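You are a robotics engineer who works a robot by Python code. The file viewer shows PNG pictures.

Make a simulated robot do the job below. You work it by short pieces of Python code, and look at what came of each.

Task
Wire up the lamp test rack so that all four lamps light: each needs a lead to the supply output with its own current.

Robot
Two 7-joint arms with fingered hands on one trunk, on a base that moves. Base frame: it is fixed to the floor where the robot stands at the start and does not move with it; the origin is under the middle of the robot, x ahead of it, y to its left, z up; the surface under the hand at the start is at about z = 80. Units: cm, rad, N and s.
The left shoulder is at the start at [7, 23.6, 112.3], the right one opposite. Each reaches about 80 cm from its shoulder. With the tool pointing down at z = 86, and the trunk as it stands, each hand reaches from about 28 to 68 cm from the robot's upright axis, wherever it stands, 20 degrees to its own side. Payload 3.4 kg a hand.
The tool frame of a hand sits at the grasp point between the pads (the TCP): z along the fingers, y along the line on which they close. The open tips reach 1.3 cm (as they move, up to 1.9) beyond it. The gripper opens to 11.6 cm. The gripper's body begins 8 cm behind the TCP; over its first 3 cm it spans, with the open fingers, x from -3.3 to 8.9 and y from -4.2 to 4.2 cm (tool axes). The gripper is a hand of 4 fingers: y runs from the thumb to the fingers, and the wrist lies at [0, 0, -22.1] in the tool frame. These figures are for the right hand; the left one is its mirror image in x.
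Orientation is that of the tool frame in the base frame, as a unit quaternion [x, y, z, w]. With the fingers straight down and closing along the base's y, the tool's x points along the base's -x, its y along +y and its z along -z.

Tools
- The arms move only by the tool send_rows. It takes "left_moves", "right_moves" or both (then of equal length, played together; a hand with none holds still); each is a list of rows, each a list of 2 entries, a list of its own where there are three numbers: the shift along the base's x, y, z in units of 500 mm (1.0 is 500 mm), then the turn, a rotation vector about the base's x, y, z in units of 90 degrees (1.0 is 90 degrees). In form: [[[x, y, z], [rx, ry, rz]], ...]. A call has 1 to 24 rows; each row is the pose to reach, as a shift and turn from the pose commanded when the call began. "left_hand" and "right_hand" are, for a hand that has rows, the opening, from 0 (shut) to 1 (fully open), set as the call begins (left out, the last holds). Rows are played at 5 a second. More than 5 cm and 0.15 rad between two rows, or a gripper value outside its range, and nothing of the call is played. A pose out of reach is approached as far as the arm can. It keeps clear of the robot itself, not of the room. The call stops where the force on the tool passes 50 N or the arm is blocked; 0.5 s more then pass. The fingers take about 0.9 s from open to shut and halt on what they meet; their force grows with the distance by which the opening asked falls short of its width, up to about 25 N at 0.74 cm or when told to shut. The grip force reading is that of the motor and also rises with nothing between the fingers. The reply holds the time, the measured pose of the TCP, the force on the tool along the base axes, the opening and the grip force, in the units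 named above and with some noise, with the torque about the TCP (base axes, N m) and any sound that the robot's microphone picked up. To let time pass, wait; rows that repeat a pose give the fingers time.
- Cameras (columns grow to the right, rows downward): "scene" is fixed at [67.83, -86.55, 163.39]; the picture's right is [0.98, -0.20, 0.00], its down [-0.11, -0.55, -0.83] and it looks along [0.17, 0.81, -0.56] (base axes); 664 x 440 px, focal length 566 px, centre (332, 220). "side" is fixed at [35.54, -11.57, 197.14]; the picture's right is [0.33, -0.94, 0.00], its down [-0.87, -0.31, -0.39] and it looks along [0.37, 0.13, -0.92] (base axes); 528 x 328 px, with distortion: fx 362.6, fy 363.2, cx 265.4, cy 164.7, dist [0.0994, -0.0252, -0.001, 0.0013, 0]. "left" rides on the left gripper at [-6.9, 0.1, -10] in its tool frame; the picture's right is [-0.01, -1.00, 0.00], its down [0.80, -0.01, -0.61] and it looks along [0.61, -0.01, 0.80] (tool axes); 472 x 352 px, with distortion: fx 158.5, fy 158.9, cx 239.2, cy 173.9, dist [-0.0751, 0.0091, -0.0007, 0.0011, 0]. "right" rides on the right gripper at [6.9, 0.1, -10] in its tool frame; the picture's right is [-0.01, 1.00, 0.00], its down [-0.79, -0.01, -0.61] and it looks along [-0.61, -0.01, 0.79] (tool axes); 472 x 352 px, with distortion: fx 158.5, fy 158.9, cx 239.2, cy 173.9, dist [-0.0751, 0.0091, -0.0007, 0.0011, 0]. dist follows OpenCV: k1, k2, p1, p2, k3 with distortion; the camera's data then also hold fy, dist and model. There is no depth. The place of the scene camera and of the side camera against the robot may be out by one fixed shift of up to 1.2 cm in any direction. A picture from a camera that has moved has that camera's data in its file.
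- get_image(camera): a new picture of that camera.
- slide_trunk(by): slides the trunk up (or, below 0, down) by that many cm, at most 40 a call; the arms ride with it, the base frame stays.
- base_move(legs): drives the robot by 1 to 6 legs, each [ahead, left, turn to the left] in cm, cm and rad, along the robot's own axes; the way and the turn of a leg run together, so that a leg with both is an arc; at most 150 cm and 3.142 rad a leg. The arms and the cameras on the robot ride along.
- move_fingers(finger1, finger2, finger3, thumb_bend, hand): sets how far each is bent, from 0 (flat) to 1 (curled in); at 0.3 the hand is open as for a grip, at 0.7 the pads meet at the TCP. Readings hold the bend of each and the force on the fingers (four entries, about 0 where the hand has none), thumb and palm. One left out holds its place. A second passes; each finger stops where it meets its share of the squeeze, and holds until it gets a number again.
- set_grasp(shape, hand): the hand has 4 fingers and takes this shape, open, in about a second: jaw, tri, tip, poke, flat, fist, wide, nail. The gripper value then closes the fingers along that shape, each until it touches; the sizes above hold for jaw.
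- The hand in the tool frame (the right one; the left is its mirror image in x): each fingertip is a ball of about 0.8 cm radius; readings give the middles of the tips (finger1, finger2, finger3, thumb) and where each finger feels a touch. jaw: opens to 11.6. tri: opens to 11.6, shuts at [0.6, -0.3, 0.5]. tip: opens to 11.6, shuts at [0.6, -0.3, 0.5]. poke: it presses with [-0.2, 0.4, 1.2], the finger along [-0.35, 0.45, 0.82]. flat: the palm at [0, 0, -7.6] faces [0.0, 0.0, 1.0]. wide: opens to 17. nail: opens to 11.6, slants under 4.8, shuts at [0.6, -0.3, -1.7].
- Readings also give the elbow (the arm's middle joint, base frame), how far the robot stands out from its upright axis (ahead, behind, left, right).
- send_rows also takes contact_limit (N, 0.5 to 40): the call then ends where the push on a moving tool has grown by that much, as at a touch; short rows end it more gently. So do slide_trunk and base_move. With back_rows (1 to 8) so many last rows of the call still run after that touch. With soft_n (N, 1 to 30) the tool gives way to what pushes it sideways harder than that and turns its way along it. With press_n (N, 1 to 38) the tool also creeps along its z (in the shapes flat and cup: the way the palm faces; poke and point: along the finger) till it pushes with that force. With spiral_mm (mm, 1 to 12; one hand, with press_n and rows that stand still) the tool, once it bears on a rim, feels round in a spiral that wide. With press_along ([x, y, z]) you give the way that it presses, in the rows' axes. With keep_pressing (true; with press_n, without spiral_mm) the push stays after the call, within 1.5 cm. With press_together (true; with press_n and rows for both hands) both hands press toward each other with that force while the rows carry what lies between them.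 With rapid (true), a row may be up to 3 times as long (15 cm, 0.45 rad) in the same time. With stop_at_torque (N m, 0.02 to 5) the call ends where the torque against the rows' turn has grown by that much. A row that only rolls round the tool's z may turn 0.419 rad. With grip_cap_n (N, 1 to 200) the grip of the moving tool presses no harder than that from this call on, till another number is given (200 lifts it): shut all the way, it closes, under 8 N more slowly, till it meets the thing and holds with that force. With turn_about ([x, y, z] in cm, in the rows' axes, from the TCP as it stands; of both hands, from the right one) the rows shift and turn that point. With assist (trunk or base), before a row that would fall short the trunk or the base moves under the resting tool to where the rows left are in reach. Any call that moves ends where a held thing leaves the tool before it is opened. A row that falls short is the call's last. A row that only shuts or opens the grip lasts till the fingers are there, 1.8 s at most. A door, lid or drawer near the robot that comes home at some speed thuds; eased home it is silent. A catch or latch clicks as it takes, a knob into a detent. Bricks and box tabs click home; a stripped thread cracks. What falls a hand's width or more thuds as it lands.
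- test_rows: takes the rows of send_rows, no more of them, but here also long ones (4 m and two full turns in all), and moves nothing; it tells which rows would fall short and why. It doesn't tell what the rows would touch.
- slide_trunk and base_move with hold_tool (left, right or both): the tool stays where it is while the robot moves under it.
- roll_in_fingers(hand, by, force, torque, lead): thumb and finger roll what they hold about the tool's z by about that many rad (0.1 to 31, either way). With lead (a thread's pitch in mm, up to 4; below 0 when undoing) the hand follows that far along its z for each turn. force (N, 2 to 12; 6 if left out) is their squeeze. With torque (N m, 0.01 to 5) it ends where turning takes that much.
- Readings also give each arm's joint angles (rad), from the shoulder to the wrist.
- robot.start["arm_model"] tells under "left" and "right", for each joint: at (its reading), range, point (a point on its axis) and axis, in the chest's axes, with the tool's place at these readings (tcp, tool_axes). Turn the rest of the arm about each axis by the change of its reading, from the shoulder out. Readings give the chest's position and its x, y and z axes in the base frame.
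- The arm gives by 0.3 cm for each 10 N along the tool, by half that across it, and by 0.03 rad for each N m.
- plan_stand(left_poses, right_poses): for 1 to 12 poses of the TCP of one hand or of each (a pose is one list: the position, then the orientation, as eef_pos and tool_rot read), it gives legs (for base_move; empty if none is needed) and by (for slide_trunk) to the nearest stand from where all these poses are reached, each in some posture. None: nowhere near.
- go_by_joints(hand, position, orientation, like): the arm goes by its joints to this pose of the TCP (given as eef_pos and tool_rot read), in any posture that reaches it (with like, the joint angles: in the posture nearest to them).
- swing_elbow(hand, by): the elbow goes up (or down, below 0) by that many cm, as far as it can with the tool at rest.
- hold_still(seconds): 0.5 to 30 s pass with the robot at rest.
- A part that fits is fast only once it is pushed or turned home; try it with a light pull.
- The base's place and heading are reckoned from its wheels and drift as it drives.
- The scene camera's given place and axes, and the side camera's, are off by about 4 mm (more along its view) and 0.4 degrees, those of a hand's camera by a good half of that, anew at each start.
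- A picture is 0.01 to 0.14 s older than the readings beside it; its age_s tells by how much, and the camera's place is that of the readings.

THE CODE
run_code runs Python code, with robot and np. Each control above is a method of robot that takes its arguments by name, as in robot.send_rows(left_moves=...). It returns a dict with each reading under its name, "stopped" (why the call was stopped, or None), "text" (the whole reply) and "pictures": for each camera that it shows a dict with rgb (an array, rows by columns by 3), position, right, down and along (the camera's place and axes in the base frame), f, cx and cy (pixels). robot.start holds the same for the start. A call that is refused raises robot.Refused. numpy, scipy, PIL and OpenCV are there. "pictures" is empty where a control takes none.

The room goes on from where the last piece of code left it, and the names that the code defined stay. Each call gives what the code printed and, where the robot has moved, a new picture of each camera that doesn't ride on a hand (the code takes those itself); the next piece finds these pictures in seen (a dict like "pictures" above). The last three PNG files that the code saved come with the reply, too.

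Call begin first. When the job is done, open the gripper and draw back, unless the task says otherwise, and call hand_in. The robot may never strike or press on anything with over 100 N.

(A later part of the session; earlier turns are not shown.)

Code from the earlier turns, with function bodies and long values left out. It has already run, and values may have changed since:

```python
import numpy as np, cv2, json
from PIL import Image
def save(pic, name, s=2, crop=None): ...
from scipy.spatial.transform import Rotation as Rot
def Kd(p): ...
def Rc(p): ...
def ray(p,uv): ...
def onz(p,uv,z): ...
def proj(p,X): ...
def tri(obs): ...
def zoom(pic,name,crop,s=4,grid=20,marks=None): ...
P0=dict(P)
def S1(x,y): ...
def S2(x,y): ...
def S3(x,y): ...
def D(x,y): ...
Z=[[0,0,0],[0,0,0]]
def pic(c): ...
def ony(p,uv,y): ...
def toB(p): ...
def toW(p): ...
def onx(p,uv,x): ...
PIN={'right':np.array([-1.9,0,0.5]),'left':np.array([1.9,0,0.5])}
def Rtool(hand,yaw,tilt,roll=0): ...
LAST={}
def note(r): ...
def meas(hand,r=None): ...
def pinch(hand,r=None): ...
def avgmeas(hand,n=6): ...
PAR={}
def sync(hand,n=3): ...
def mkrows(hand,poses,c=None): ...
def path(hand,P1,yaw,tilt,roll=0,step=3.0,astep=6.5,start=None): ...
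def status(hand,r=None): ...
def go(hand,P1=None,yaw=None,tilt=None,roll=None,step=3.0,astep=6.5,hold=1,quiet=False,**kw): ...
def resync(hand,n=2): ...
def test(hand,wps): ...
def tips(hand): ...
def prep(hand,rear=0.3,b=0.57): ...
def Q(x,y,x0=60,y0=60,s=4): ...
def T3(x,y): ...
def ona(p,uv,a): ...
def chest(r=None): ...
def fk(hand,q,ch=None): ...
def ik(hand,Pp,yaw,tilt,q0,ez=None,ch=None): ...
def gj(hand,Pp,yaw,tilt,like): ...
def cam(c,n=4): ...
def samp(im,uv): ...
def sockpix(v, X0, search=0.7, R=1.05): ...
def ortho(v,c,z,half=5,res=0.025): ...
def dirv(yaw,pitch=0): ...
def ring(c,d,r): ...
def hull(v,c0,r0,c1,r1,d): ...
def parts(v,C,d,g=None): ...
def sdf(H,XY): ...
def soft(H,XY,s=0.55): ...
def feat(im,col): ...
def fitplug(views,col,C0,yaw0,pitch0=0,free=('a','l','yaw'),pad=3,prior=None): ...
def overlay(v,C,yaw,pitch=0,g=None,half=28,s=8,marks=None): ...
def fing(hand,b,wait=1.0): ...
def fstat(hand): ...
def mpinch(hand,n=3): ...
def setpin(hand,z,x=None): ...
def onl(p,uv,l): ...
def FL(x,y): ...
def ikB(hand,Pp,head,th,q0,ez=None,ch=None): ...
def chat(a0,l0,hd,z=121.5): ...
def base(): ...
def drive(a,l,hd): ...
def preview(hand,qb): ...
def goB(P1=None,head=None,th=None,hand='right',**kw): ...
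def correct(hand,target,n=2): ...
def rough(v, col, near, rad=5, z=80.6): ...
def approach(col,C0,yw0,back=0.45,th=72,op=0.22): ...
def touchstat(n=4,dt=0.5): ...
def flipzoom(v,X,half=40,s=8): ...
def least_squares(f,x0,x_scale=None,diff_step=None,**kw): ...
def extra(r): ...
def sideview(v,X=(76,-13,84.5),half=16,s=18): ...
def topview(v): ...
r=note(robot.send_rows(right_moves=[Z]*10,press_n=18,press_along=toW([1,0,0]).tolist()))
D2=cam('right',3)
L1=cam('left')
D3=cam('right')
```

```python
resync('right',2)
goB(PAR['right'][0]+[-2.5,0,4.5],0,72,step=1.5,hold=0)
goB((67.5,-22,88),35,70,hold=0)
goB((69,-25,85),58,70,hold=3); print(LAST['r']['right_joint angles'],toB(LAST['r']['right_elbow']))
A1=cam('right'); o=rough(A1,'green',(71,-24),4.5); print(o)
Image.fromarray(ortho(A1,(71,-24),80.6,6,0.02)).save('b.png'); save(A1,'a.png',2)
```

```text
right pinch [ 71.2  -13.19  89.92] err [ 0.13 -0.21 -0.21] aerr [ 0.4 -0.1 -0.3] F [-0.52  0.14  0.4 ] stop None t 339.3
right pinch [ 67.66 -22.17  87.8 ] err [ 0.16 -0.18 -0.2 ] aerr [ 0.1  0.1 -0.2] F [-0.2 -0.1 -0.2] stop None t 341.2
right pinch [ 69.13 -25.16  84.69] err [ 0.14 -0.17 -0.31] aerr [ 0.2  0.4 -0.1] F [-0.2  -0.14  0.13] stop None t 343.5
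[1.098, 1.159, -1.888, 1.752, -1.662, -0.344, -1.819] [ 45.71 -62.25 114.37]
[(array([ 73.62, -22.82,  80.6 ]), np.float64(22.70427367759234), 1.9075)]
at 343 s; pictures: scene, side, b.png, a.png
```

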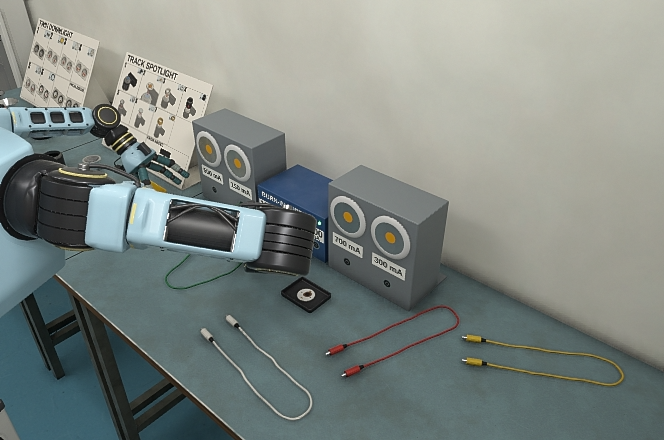

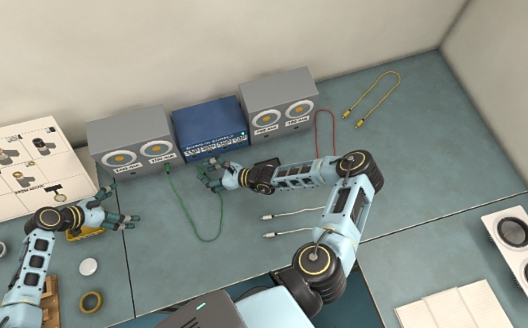

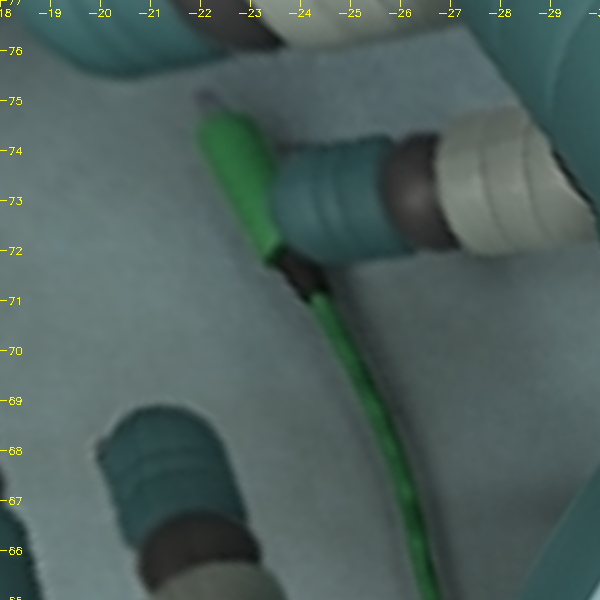

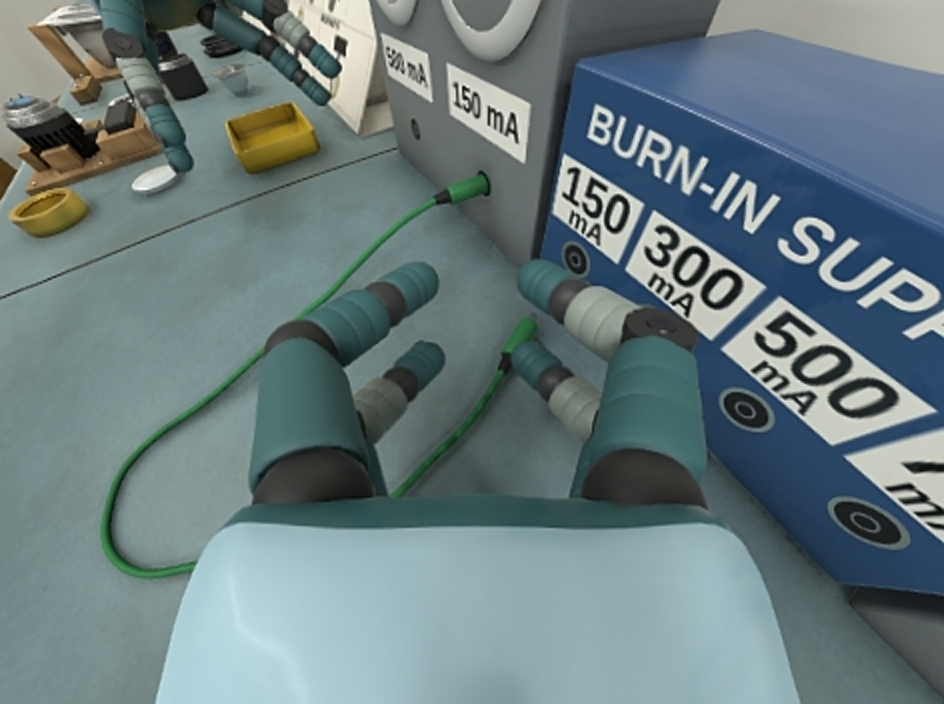

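```python
EXT={}
for h in ('left','right'):
    ts=[];Rs=[]
    for i in range(5):
        r=robot.get_image(camera=h); p=r['pictures'][h]; Rt=Rot.from_quat(r[h+'_tool_rot']).as_matrix() if h+'_tool_rot' in r else None
        if Rt is None: break
        ts.append(Rt.T@(p['position']-np.array(r[h+'_eef_pos']))); Rs.append(Rt.T@Rc(p).T)
    if ts: EXT[h]=(np.mean(ts,0),Rot.from_matrix(np.array(Rs)).mean().as_matrix()); print(h,np.array(ts))
    else: print(r.keys())
def vtool(v,h='right'):
    t,Rcam=EXT[h]; R=Rc(v).T@Rcam.T; return v['position']-R@t,R
def vpinch(v,h='right'):
    p,R=vtool(v,h); return p+R@PIN[h]
def pickB(col,C0,yw0,back=0.72,th=72,op=0.19,cap=9):
    goB(np.array([C0[0],C0[1],80.6])-dirv(yw0)*1.2+[0,0,2.6],yw0,th,step=2,hold=3,quiet=True)
    if abs(LAST['r']['right_grip_width']-op*11.6)>0.4: note(robot.send_rows(right_moves=[Z]*5,right_hand=op))
    A=cam('right'); C,yw,pt,q=fitplug([A],col,(C0[0],C0[1],80.55),yw0)
    tg=C-dirv(yw)*back; tg[2]=81.4
    goB(PAR['right'][0]+tg-vpinch(A),yw,th,step=0.6,hold=3,quiet=True)
    A=cam('right'); C,yw2,pt,q=fitplug([A],col,C,yw)
    tg=C-dirv(yw)*back; tg[2]=81.0; d=tg-vpinch(A); print('trim',d,yw2-yw)
    goB(PAR['right'][0]+d,step=0.2,hold=2); fstat('right')
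    A2=cam('right',2)
    return C,yw,[overlay(A,C,yw2,half=32,s=9),topview(A2)]
def grabB(cap=9,lift=(0,0,1.2),f=8):
    r=note(robot.send_rows(right_moves=[Z]*7,press_n=f,press_along=[0,0,-1])); print(pinch('right'),extra(r)); fstat('right')
    r=note(robot.send_rows(right_moves=[Z]*6,right_hand=0.0,grip_cap_n=cap,press_n=f,press_along=[0,0,-1])); print(pinch('right'),extra(r)); fstat('right')
    resync('right',1)
    go('right',PAR['right'][0]+np.array(lift)+[0,0,0.3],step=0.4,hold=2); ok=touchstat(3); resync('right',1)
    return ok
C,yw,ims=pickB('green',(73.2,-23.0),30)
Image.fromarray(np.hstack(ims)).save('b.png')
```

```text
dict_keys(['stopped', 'text', 'taken', 'pictures'])
dict_keys(['stopped', 'text', 'taken', 'pictures'])
{'a': 73.31, 'l': -23.28, 'yaw': 29.11} rms 0.062
Traceback (most recent call last):
  File "code55", line 32, in <module>
    C,yw,ims=pickB('green',(73.2,-23.0),30)
             ~~~~~^^^^^^^^^^^^^^^^^^^^^^^^^
  File "code55", line 20, in pickB
    goB(PAR['right'][0]+tg-vpinch(A),yw,th,step=0.6,hold=3,quiet=True)
                           ~~~~~~^^^
  File "code55", line 14, in vpinch
    p,R=vtool(v,h); return p+R@PIN[h]
        ~~~~~^^^^^
  File "code55", line 12, in vtool
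    t,Rcam=EXT[h]; R=Rc(v).T@Rcam.T; return v['position']-R@t,R
           ~~~^^^
KeyError: 'right'
at 347 s; pictures: scene, side
```

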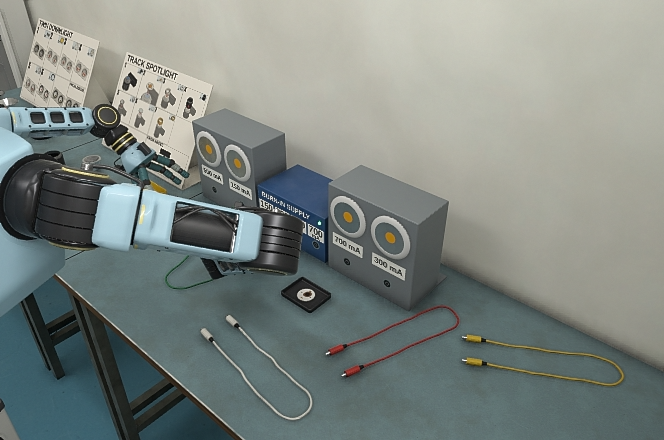

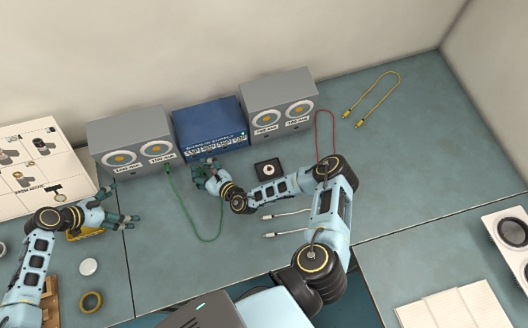

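```python
def orth(M):
    u,s,vt=np.linalg.svd(np.array(M,float)); return u@vt
EXT['right']=(np.array([6.9,0.1,-10.0]),orth(np.array([[-0.0095,1,0],[-0.7945,-0.0075,-0.607],[-0.607,-0.006,0.7945]]).T))
EXT['left']=(np.array([-6.9,0.1,-10.0]),orth(np.array([[-0.0095,-1,0],[0.7945,-0.0075,-0.607],[0.607,-0.006,0.7945]]).T))
C,yw,ims=pickB('green',(73.3,-23.3),29)
Image.fromarray(np.hstack(ims)).save('b.png')
```

```text
{'a': 73.39, 'l': -23.34, 'yaw': 29.12} rms 0.073
{'a': 73.37, 'l': -23.31, 'yaw': 29.05} rms 0.08
trim [-0.01 -0.05 -0.41] -0.07778196121284253
right pinch [ 72.76 -23.71  81.23] err [ 0.12 -0.15 -0.04] aerr [ 0.5  0.2 -0.3] F [-0.16 -0.47 -0.44] stop None t 350.2
tips [-1.85  1.83  0.36 -1.93 -1.84  0.4 ] bend [0.63, 0.63, 0.63, 0.62] ff [0.0, 0.0, 0.1, 0.0, 0.0, 0.0] touch None F [-0.16 -0.47 -0.44]
at 350 s; pictures: scene, side, b.png
```

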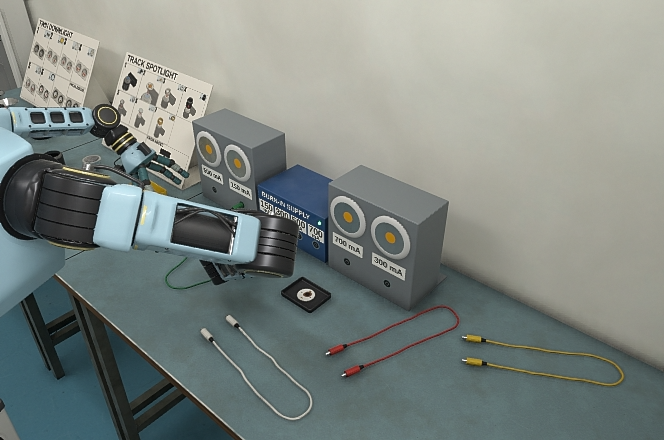

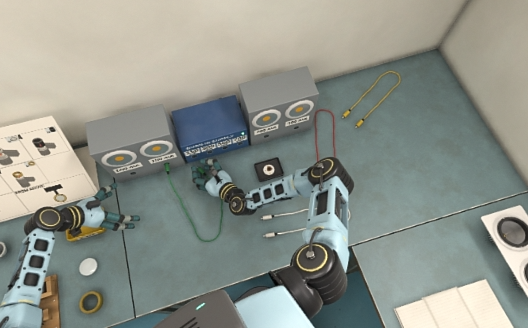

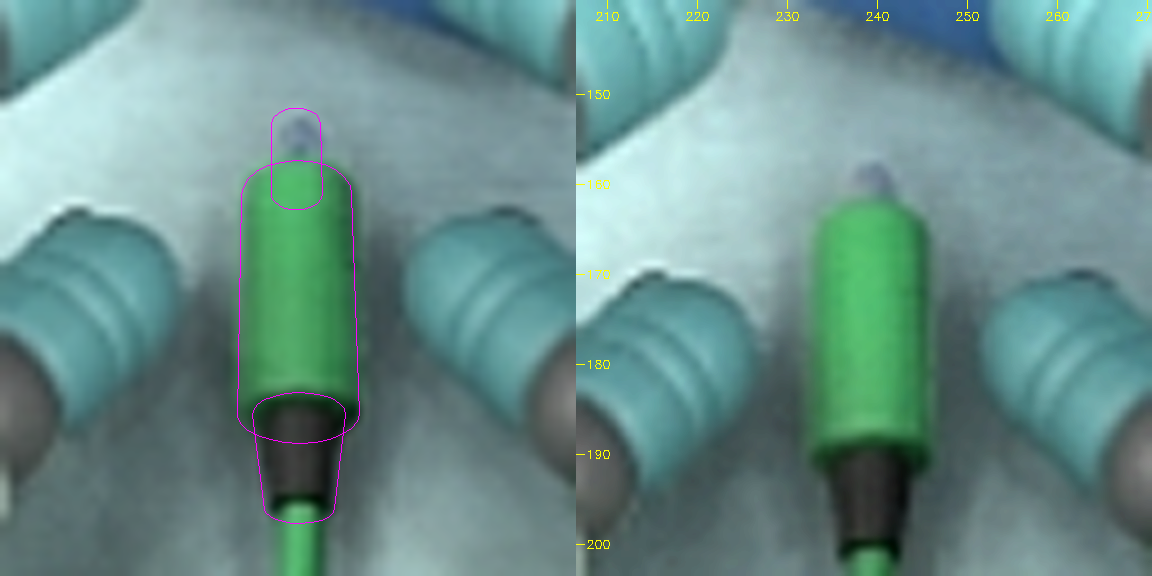

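```python
def findsock(v,l0,z0=84.3,a0=77.3):
    uv,X,s=sockpix(v,np.array([a0,l0,z0]),search=0.9); print('socket',uv,X,s); return X,s
def inhand(v,col,dz=0.03):
    m=vpinch(v); p,R=vtool(v); hv=np.cross(R[:,1],[0,0,1.]); hd=np.degrees(np.arctan2(-hv[1],-hv[0]))
    C,yw,pt,q=fitplug([v],col,m+dirv(hd)*0.65+[0,0,dz],hd+0.01,free=('a','l','yaw'))
    tip=C+dirv(yw)*2.35; print('pinch',m,'C-pinch',C-m,'yaw-hd',round(yw-hd,1),'tip',tip); return C,yw,tip
if grabB(lift=(-0.5,0,1.2)):
    goB((70.5,-23,83.5),15,72,step=1.2,astep=4,hold=0,quiet=True)
    goB((68.8,-22.4,84.7),0,72,step=1.2,astep=4,hold=3); touchstat(2)
    D1=cam('right'); X,s=findsock(D1,-22.4); C,yw,tip=inhand(D1,'green')
    Image.fromarray(np.hstack([zoom(D1,None,(170,80,310,210),5)])).save('b.png')
```

```text
[ 72.7  -23.57  80.55] []
tips [-1.94  1.81  0.49 -1.88 -1.93  0.36] bend [0.63, 0.63, 0.62, 0.62] ff [0.0, 6.7, 1.9, 0.0, 0.1, 0.1] touch [None, [-2.27, 1.97, 1.34], [-2.35, -1.89, 1.18], None] F [-0.12 -0.24  4.79]
[ 72.86 -23.62  80.75] []
tips [-1.9   1.39  0.47 -1.98 -1.02  0.41] bend [0.71, 0.66, 0.69, 0.7] ff [0.1, 14.8, 8.4, 0.0, 0.0, 0.0] touch [None, [-2.08, 1.2, 0.85], [-1.93, -0.42, 0.53], None] F [ 0.65 -1.45  7.72]
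right pinch [ 72.24 -23.63  81.87] err [-0.1  -0.01 -0.38] aerr [0.1 0.4 0.1] F [0.1  0.04 0.47] stop None t 355.9
t 357.4 touch [-1.9   0.78  0.5  -1.92 -0.42  0.39] tips [-1.9   1.39  0.47 -1.98 -1.02  0.41] f [8.6  8.67]
right pinch [ 68.75 -22.42  84.56] err [-0.05 -0.03 -0.14] aerr [ 0.1 -0.   0.1] F [-0.25 -0.38  0.24] stop None t 361.4
t 362.4 touch [-1.87  0.76  0.54 -1.94 -0.42  0.45] tips [-1.9   1.39  0.47 -1.98 -1.02  0.41] f [8.55 8.55]
socket [240.13 121.11] [ 77.3  -22.58  84.46] 0.03
{'a': 69.35, 'l': -22.61, 'yaw': 0.32} rms 0.113
pinch [ 68.77 -22.44  84.7 ] C-pinch [ 0.58 -0.17  0.03] yaw-hd 0.2 tip [ 71.7  -22.6   84.73]
at 362 s; pictures: scene, side, b.png
```

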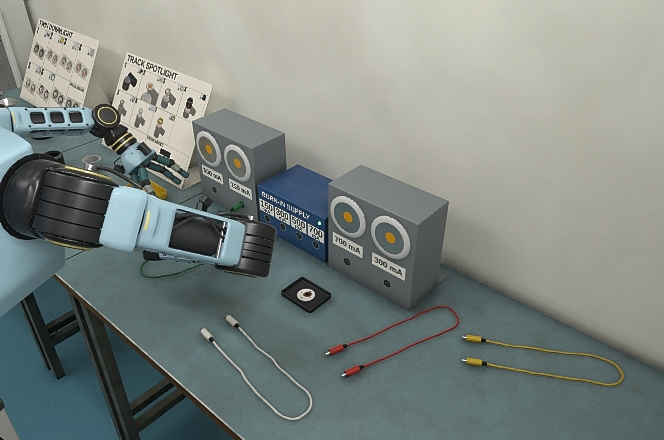

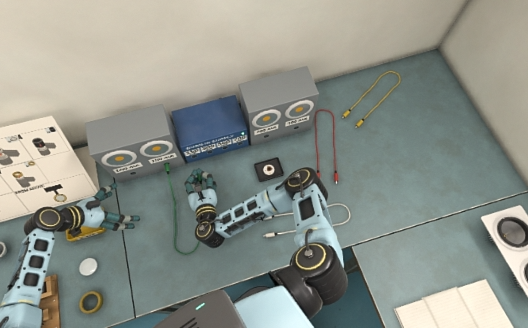

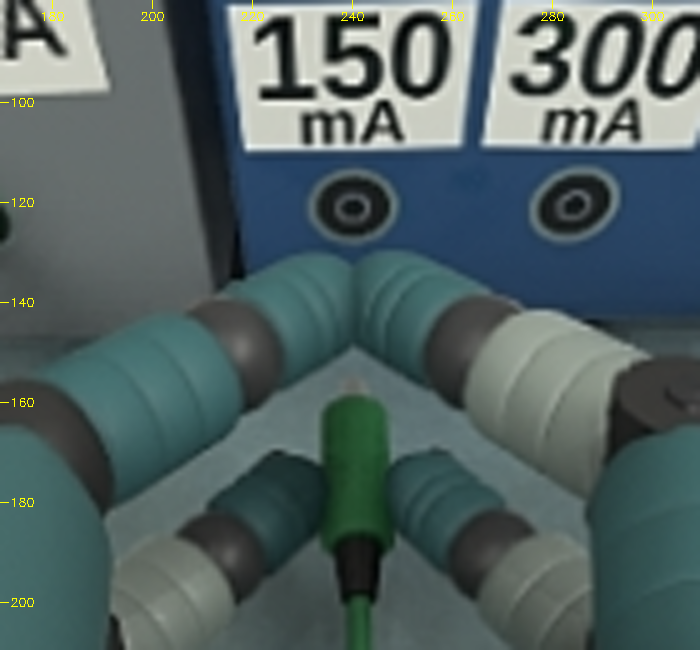

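```python
goB(PAR['right'][0]+[4.7,0.02,0.0],0,72,step=0.8,hold=3); touchstat(1)
L1=cam('left'); D2=cam('right'); C,yw,tip=inhand(D2,'green')
Image.fromarray(np.hstack([sideview(L1,(76,-22.6,84.5)),topview(D2)])).save('b.png')
```

```text
right pinch [ 73.59 -22.56  84.8 ] err [ 0.09 -0.19  0.1 ] aerr [ 0.2 -0.   0. ] F [ 0.41  0.32 -0.28] stop None t 364.3
t 364.8 touch [-1.91  0.87  0.48 -1.95 -0.44  0.43] tips [-1.9   1.39  0.47 -1.98 -1.02  0.41] f [8.7 8.6]
{'a': 74.01, 'l': -22.76, 'yaw': 0.03} rms 0.109
pinch [ 73.47 -22.59  84.62] C-pinch [ 0.54 -0.17  0.03] yaw-hd -0.0 tip [ 76.36 -22.76  84.65]
at 365 s; pictures: scene, side, b.png
```

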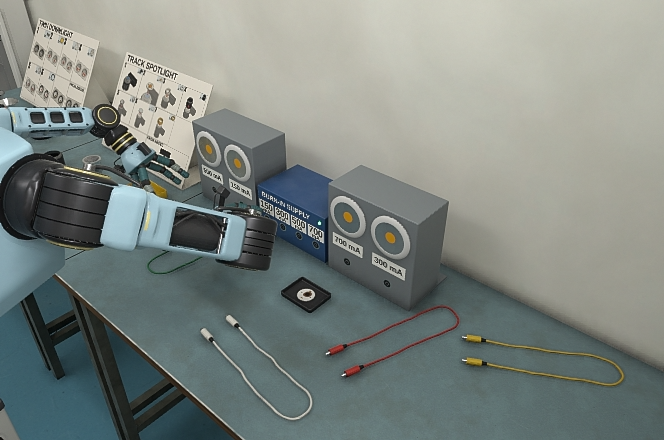

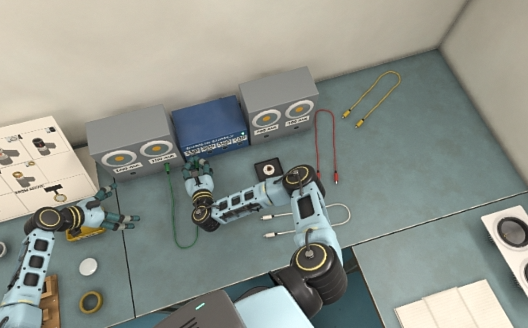

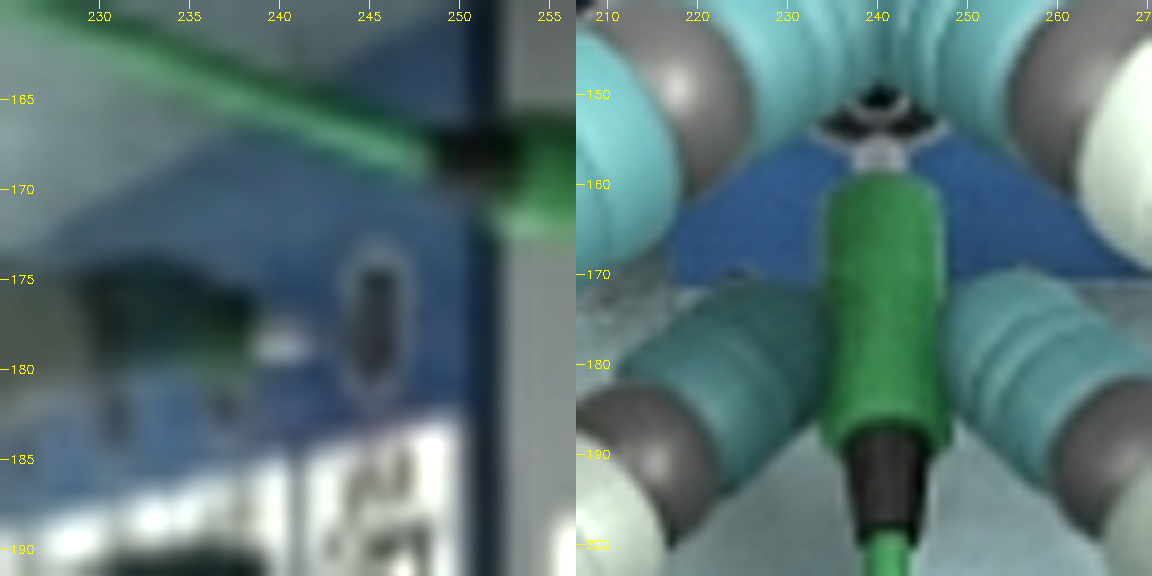

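```python
print(onl(L1,(240,178.6),-22.6),onl(L1,(245.3,177.7),-22.6))
go('right',PAR['right'][0]+[0.4,0,-0.17],step=0.2,hold=2)
r=go('right',PAR['right'][0]+[1.3,0,0],step=0.1,hold=1,contact_limit=5.0); fstat('right')
L1=cam('left',3); D2=cam('right',3)
Image.fromarray(np.hstack([sideview(L1,(76,-22.6,84.5)),topview(D2)])).save('b.png')
```

```text
[ 75.6  -22.6   85.05] [ 77.03 -22.6   84.73]
right pinch [ 73.84 -22.51  84.65] err [-0.06 -0.13  0.12] aerr [ 0.1 -0.   0.1] F [ 0.03 -0.18  0.3 ] stop None t 366.1
right pinch [ 74.77 -22.39  84.51] err [-0.42 -0.01 -0.02] aerr [0.1 0.3 0.1] F [-1.26 -0.68 -0.3 ] stop stopped in row 14 (right hand): the force on the tool changed by as much as was asked; the commanded pose now lies on the row's line, as far along as the tool got t 369.5
['time_s: 369.5', "right joints allow a turn about the tool's z of: [6.283, -0.698]", "stopped in row 14 (right hand): the force on the tool changed by as much as was asked; the commanded pose now lies on the row's line, as far along as the tool got"]
tips [-1.81  1.37  0.49 -1.98 -1.02  0.41] bend [0.71, 0.66, 0.69, 0.7] ff [0.0, 9.6, 8.9, 0.0, 0.0, 0.0] touch [None, [-1.82, 0.77, 0.52], [-1.93, -0.49, 0.39], None] F [-2.68 -0.62 -0.28]
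at 371 s; pictures: scene, side, b.png
```

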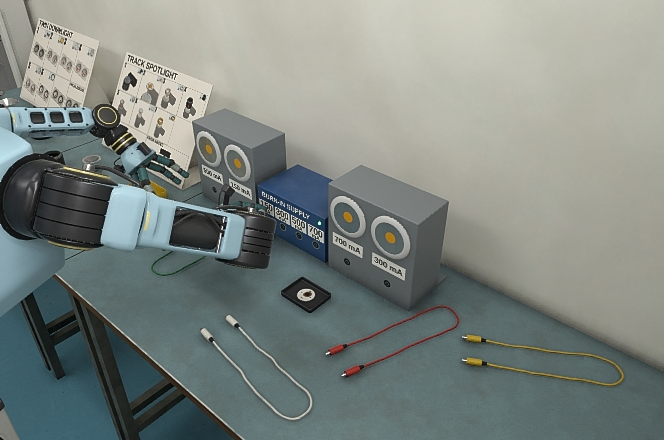

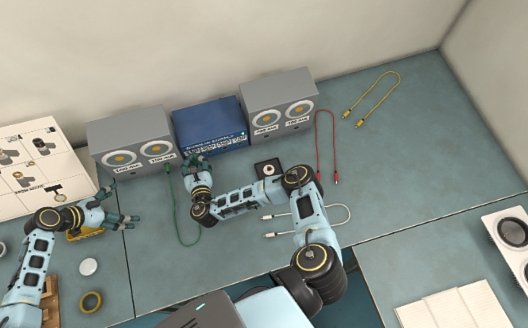

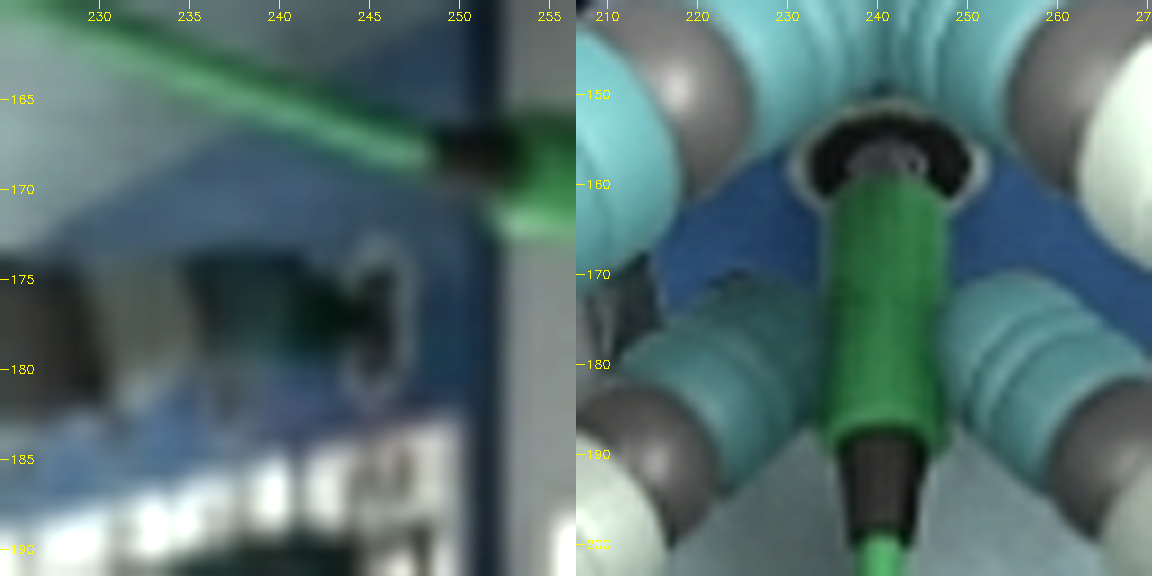

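```python
AX=toW([1,0,0]).tolist()
def home(th=78,forces=(10,14,18,21)):
    goB(PAR['right'][0]+[0.1,0,0],th=th,step=0.2,astep=1.2,hold=1); fstat('right')
    snap=False
    for f in forces:
        r=note(robot.send_rows(right_moves=[Z]*9,press_n=f,press_along=AX)); print(f,pinch('right'),extra(r)); fstat('right')
        t=r.get('right_touch')
        if 'snap' in r['text']: snap=True; break
        if r['stopped'] or not t or t[1] is None or t[2] is None: break
    resync('right',1); return snap
def release(op=0.22):
    for i in range(4):
        F=toB(LAST['r'].get('right_mean force',LAST['r']['right_ft_force']))
        if F[0]>-2.5: break
        go('right',PAR['right'][0]+[F[0]*0.035,0,0],step=0.15,hold=2,quiet=True); note(robot.hold_still(seconds=0.5)); print('F',toB(LAST['r']['right_mean force']))
    note(robot.send_rows(right_moves=[Z]*5,right_hand=op)); resync('right',1)
    goB(PAR['right'][0]+[-2.0,0,1.0],0,72,step=0.7,hold=2); resync('right',1)
sn=home(); print(sn)
D2=cam('right',3)
if sn:
    release(); D3=cam('right',3)
    Image.fromarray(np.hstack([topview(D2),topview(D3)])).save('b.png'); save(cam('left'),'a.png',2)
else: Image.fromarray(topview(D2)).save('b.png')
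```

```text
right pinch [ 74.96 -22.41  84.63] err [ 0.07 -0.05  0.08] aerr [ 0.1  0.1 -0.2] F [-2.52 -0.85 -0.4 ] stop None t 372.1
tips [-1.81  1.37  0.49 -1.98 -1.02  0.41] bend [0.71, 0.66, 0.69, 0.7] ff [0.0, 9.5, 9.0, 0.1, 0.0, 0.0] touch [None, [-1.89, 0.82, 0.47], [-1.89, -0.52, 0.44], None] F [-2.52 -0.85 -0.4 ]
10 [ 75.13 -22.37  84.61] []
tips [-1.91  1.32  0.48 -1.98 -1.02  0.41] bend [0.71, 0.67, 0.69, 0.7] ff [0.0, 11.5, 10.4, 0.0, 0.0, 0.1] touch [None, [-1.94, 0.78, 0.5], [-1.85, -0.52, 0.43], None] F [-6.92 -0.54 -0.7 ]
14 [ 75.21 -22.27  84.51] []
tips [-1.91  1.32  0.48 -1.98 -1.02  0.41] bend [0.71, 0.67, 0.69, 0.7] ff [0.0, 13.0, 10.6, 0.0, 0.1, 0.1] touch [None, [-1.89, 0.8, 0.48], [-1.84, -0.54, 0.38], None] F [-12.02  -1.25  -0.35]
18 [ 75.56 -22.34  84.42] ['heard: snap']
tips [-1.91  1.32  0.48 -1.98 -1.02  0.41] bend [0.71, 0.67, 0.69, 0.71] ff [0.0, 12.6, 10.3, 0.0, 0.1, 0.0] touch [None, [-1.96, 0.79, 0.36], [-1.85, -0.51, 0.42], None] F [-15.07  -1.72  -0.18]
True
right pinch [ 75.55 -22.35  84.48] err [ 0.62 -0.01  0.06] aerr [-0.1  0.2 -0.1] F [-6.83 -1.07 -0.35] stop stopped in row 7 (right hand): the held thing left the tool; the commanded pose is now the measured one t 380.5
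['time_s: 380.5', "right joints allow a turn about the tool's z of: [6.283, -0.873]", 'stopped in row 7 (right hand): the held thing left the tool; the commanded pose is now the measured one']
F [-2.46 -0.95 -0.62]
right pinch [ 73.53 -22.26  85.49] err [-0.04  0.14  0.11] aerr [ 0.  -0.1 -0.2] F [-0.05 -0.04  0.  ] stop None t 385.7
at 386 s; pictures: scene, side, b.png, a.png
```

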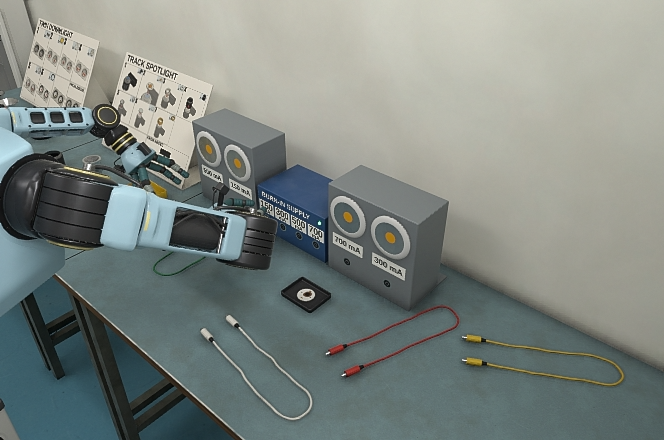

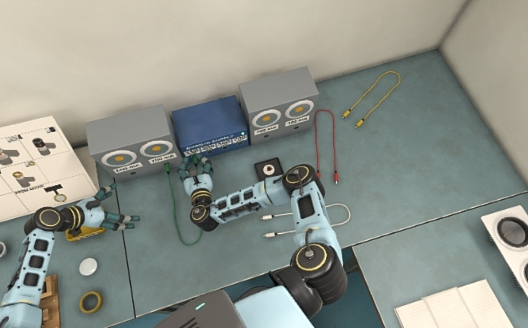

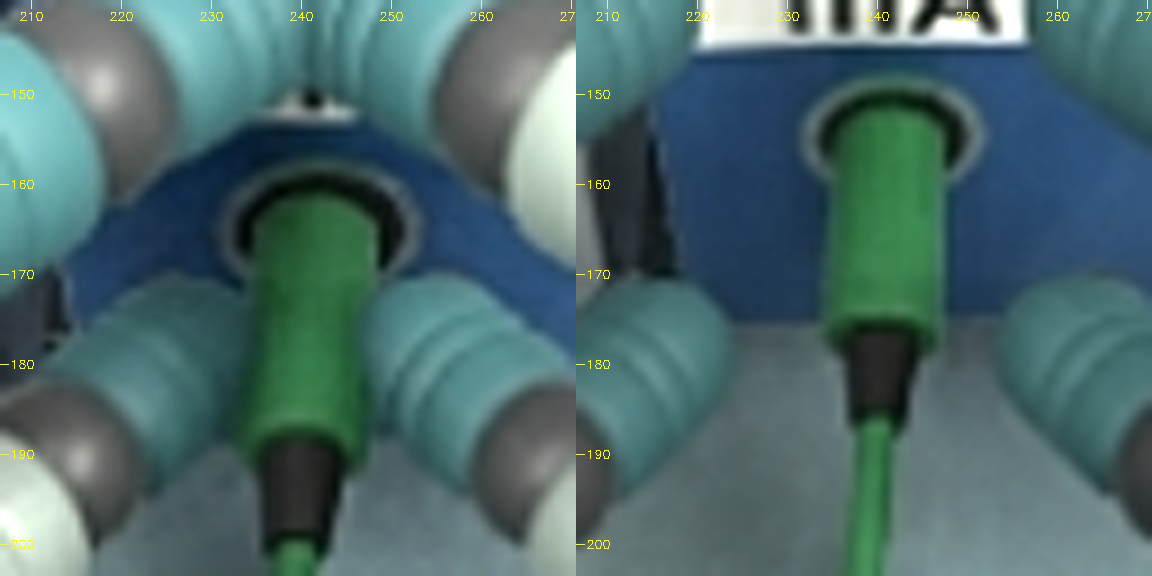

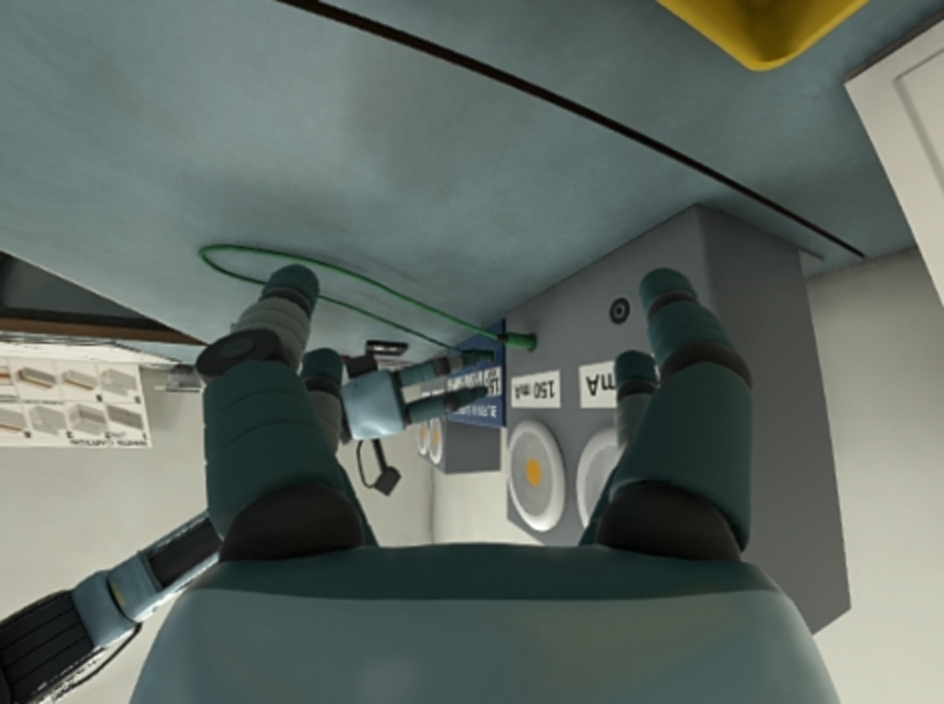

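```python
goB(PAR['right'][0]+[-3,0,4],0,72,step=1.5,hold=0)
goB((66,-17,94),0,75,hold=3)
note(robot.hold_still(seconds=2))
A1=cam('right'); save(A1,'a.png',3)
L1=cam('left',6); zoom(L1,'b.png',(225,150,285,200),16,10)
```

```text
right pinch [ 70.43 -22.17  89.45] err [-0.1   0.08 -0.04] aerr [ 0.  -0.1 -0.2] F [0.16 0.88 0.7 ] stop None t 387.6
right pinch [ 65.86 -16.98  94.07] err [-0.14  0.02  0.07] aerr [ 0.1  0.1 -0.2] F [-0.43  0.04  0.77] stop None t 388.8
at 391 s; pictures: scene, side, a.png, b.png
```

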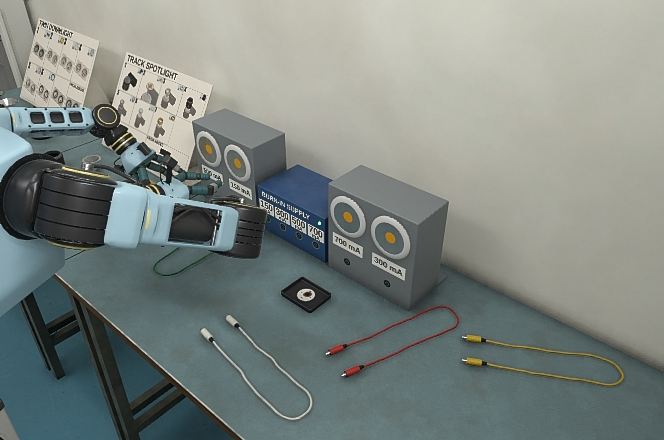

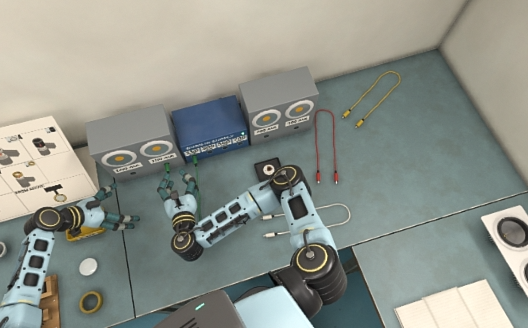

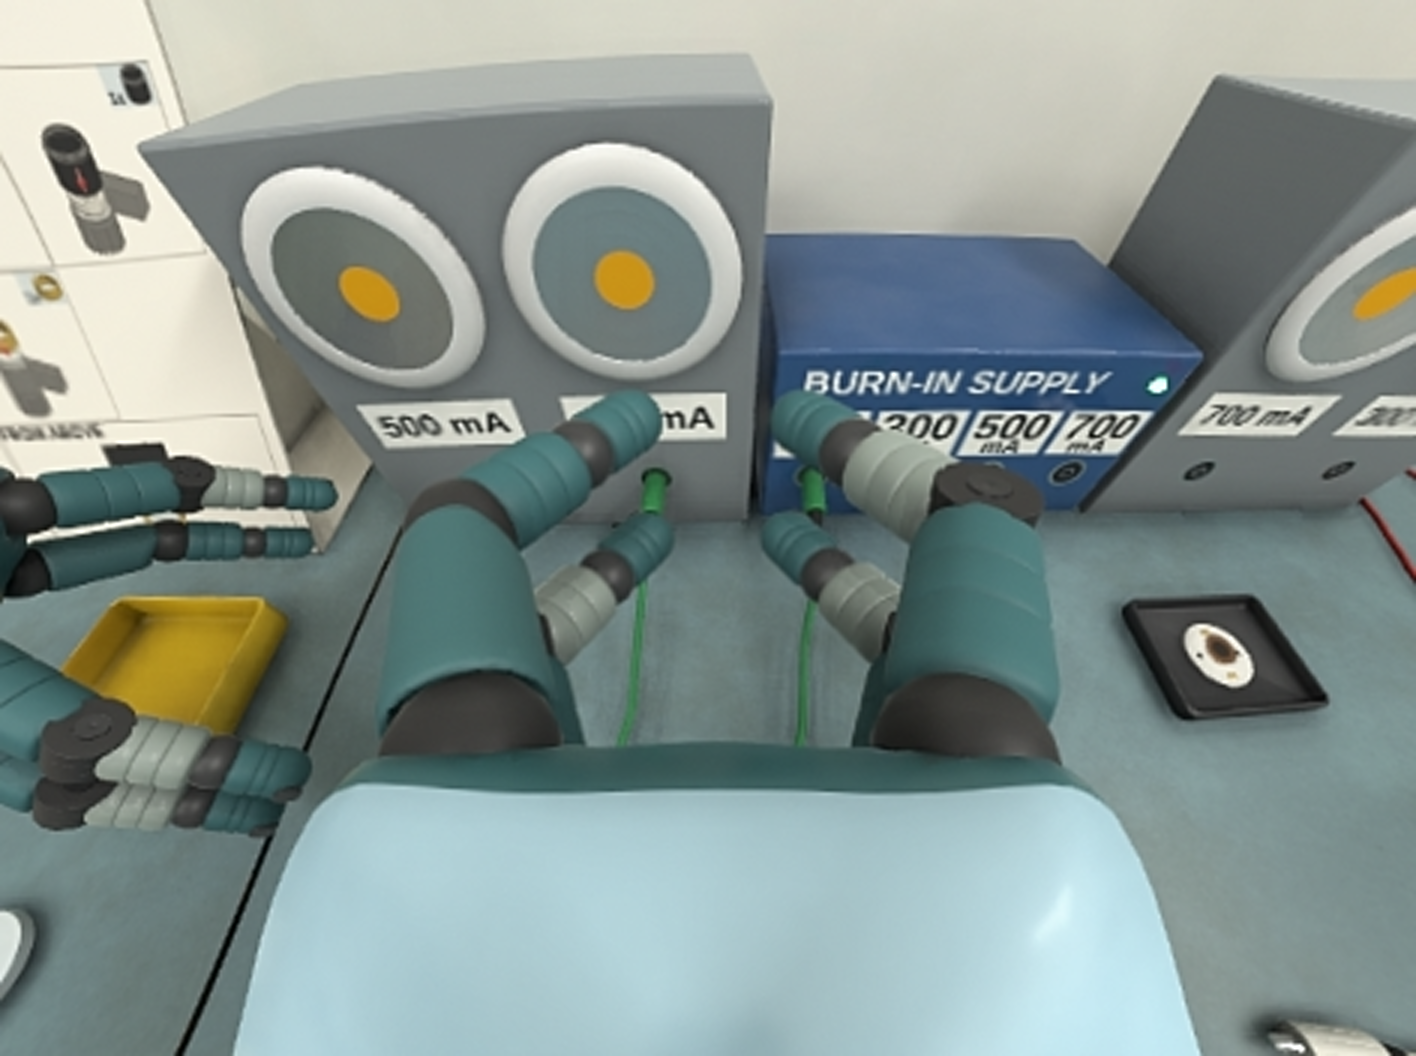

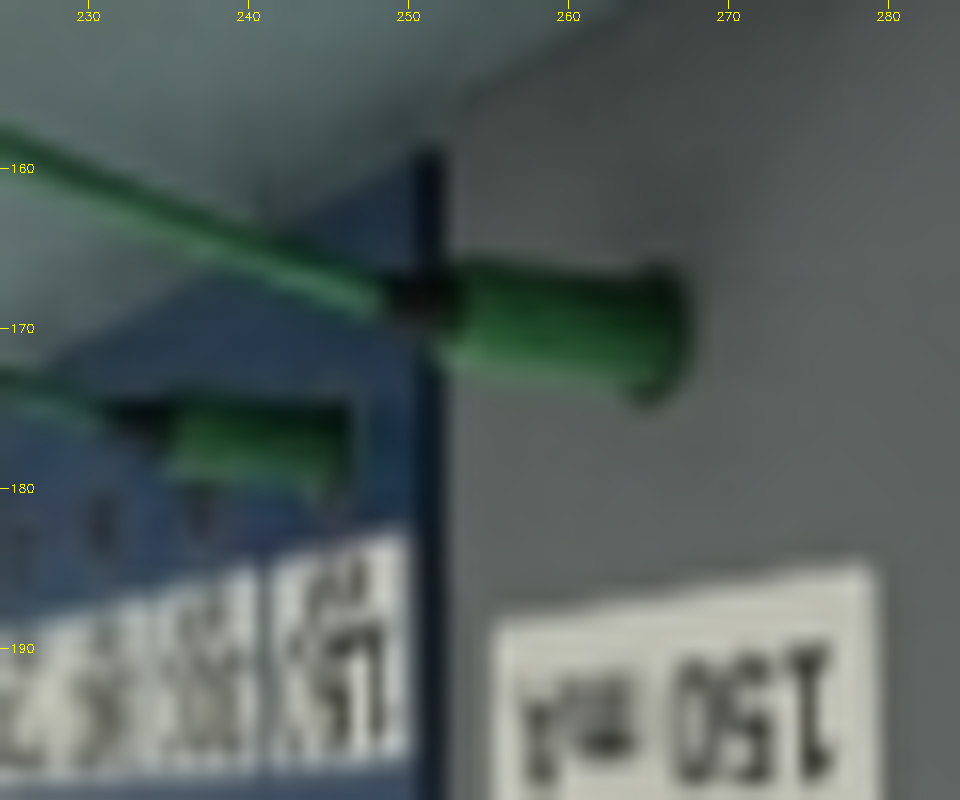

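```python
Image.fromarray(np.hstack([cv2.resize(D2['rgb'],None,fx=1.6,fy=1.6),cv2.resize(D3['rgb'],None,fx=1.6,fy=1.6)])).save('a.png')
s=cam('scene',4); s2=cam('side',4)
Image.fromarray(np.hstack([zoom(P0['scene'],None,(180,110,290,230),5),zoom(s,None,(180,110,290,230),5)])).save('b.png')
Image.fromarray(np.vstack([zoom(P0['side'],None,(90,110,260,190),6),zoom(s2,None,(90,110,260,190),6)])).save('c.png')
```

```text
at 391 s; pictures: a.png, b.png, c.png
```

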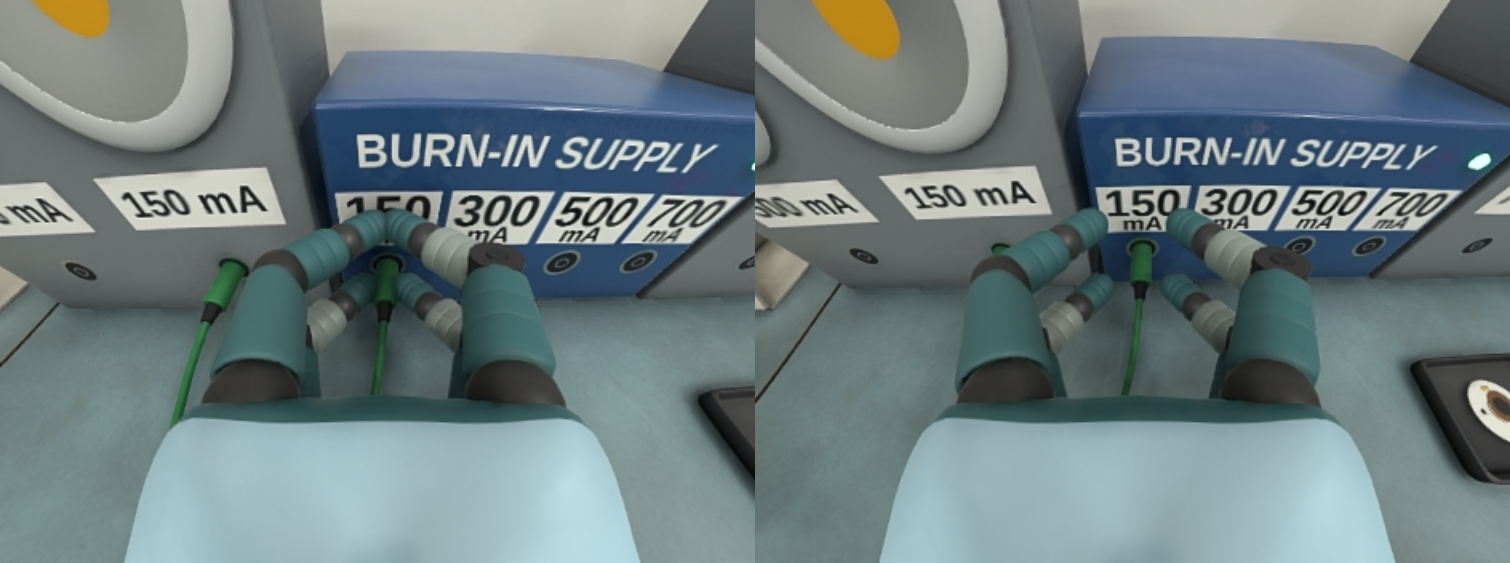

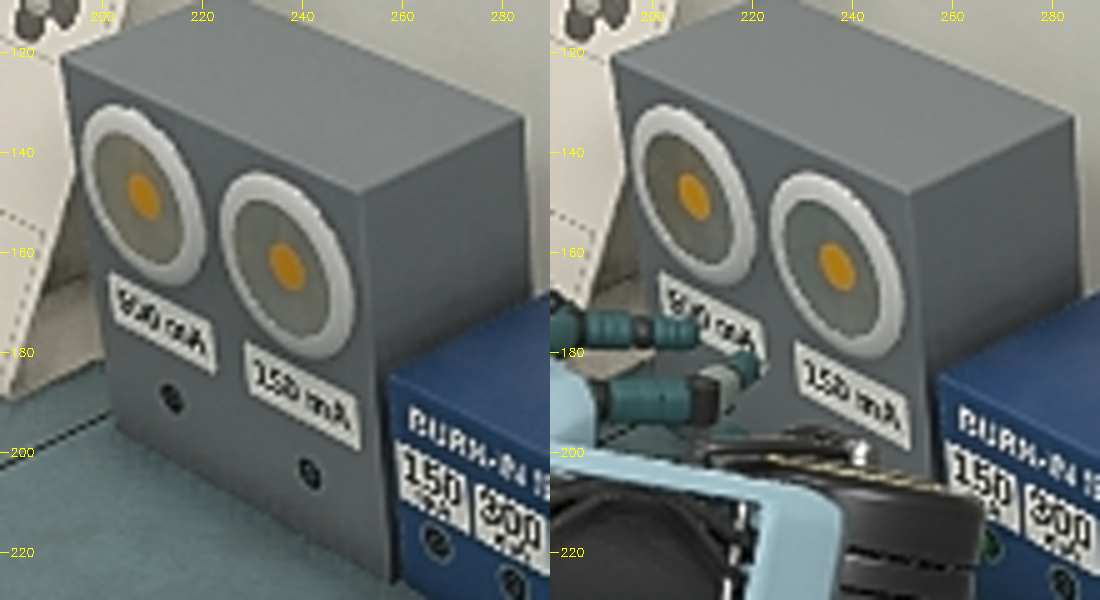

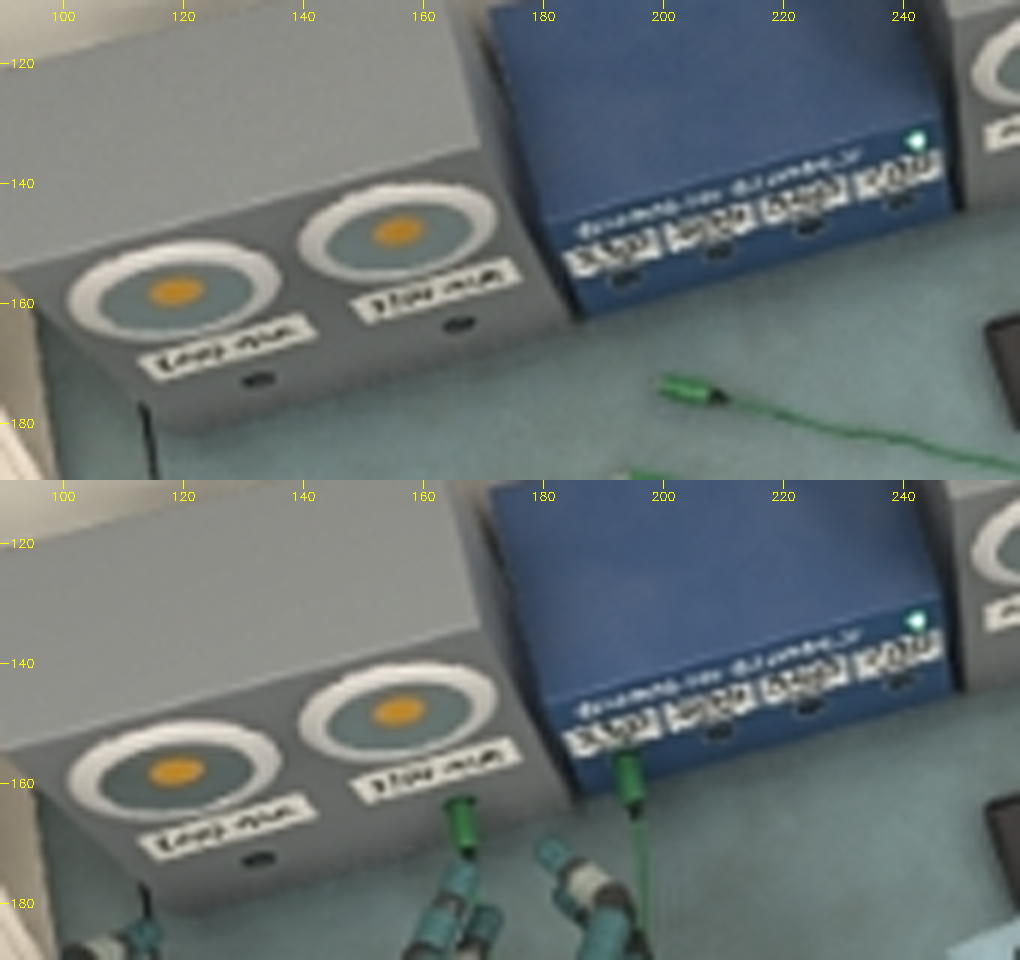

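```python
note(robot.hold_still(seconds=15))
def lampcol():
    s=cam('side',2)['rgb']; return [s[y,x].tolist() for x,y in [(119,158),(156,148),(266,118),(299,109)]]
print(lampcol())
goB((71,-22.3,89),0,76,hold=0)
goB((74.0,-22.35,86),0,78,step=1,hold=3)
A=cam('right'); C,yw,pt,q=fitplug([A],'green',(75.9,-22.6,84.45),0.1)
tg=C-dirv(yw)*0.6; tg[2]=84.55
goB(PAR['right'][0]+tg-vpinch(A)+[0,0.1,0],yw,78,step=0.4,hold=3,contact_limit=4)
A=cam('right'); L1=cam('left')
Image.fromarray(np.hstack([sideview(L1,(76,-22.6,84.5)),topview(A)])).save('b.png')
```

```text
[[188, 133, 36], [188, 134, 38], [190, 136, 40], [188, 135, 42]]
right pinch [ 71.25 -22.42  88.96] err [ 0.25 -0.12 -0.04] aerr [ 0.   0.2 -0.2] F [-0.54  0.28  0.1 ] stop None t 407.0
right pinch [ 74.19 -22.27  86.03] err [0.2  0.09 0.03] aerr [-0.2  0.3  0.1] F [ 0.72  0.34 -0.38] stop None t 408.6
{'a': 75.89, 'l': -22.52, 'yaw': -3.09} rms 0.116
right pinch [ 75.38 -22.33  84.8 ] err [ 0.13 -0.01  0.12] aerr [-0.   0.1 -0. ] F [-0.09 -0.08 -0.3 ] stop None t 410.4
at 410 s; pictures: scene, side, b.png
```

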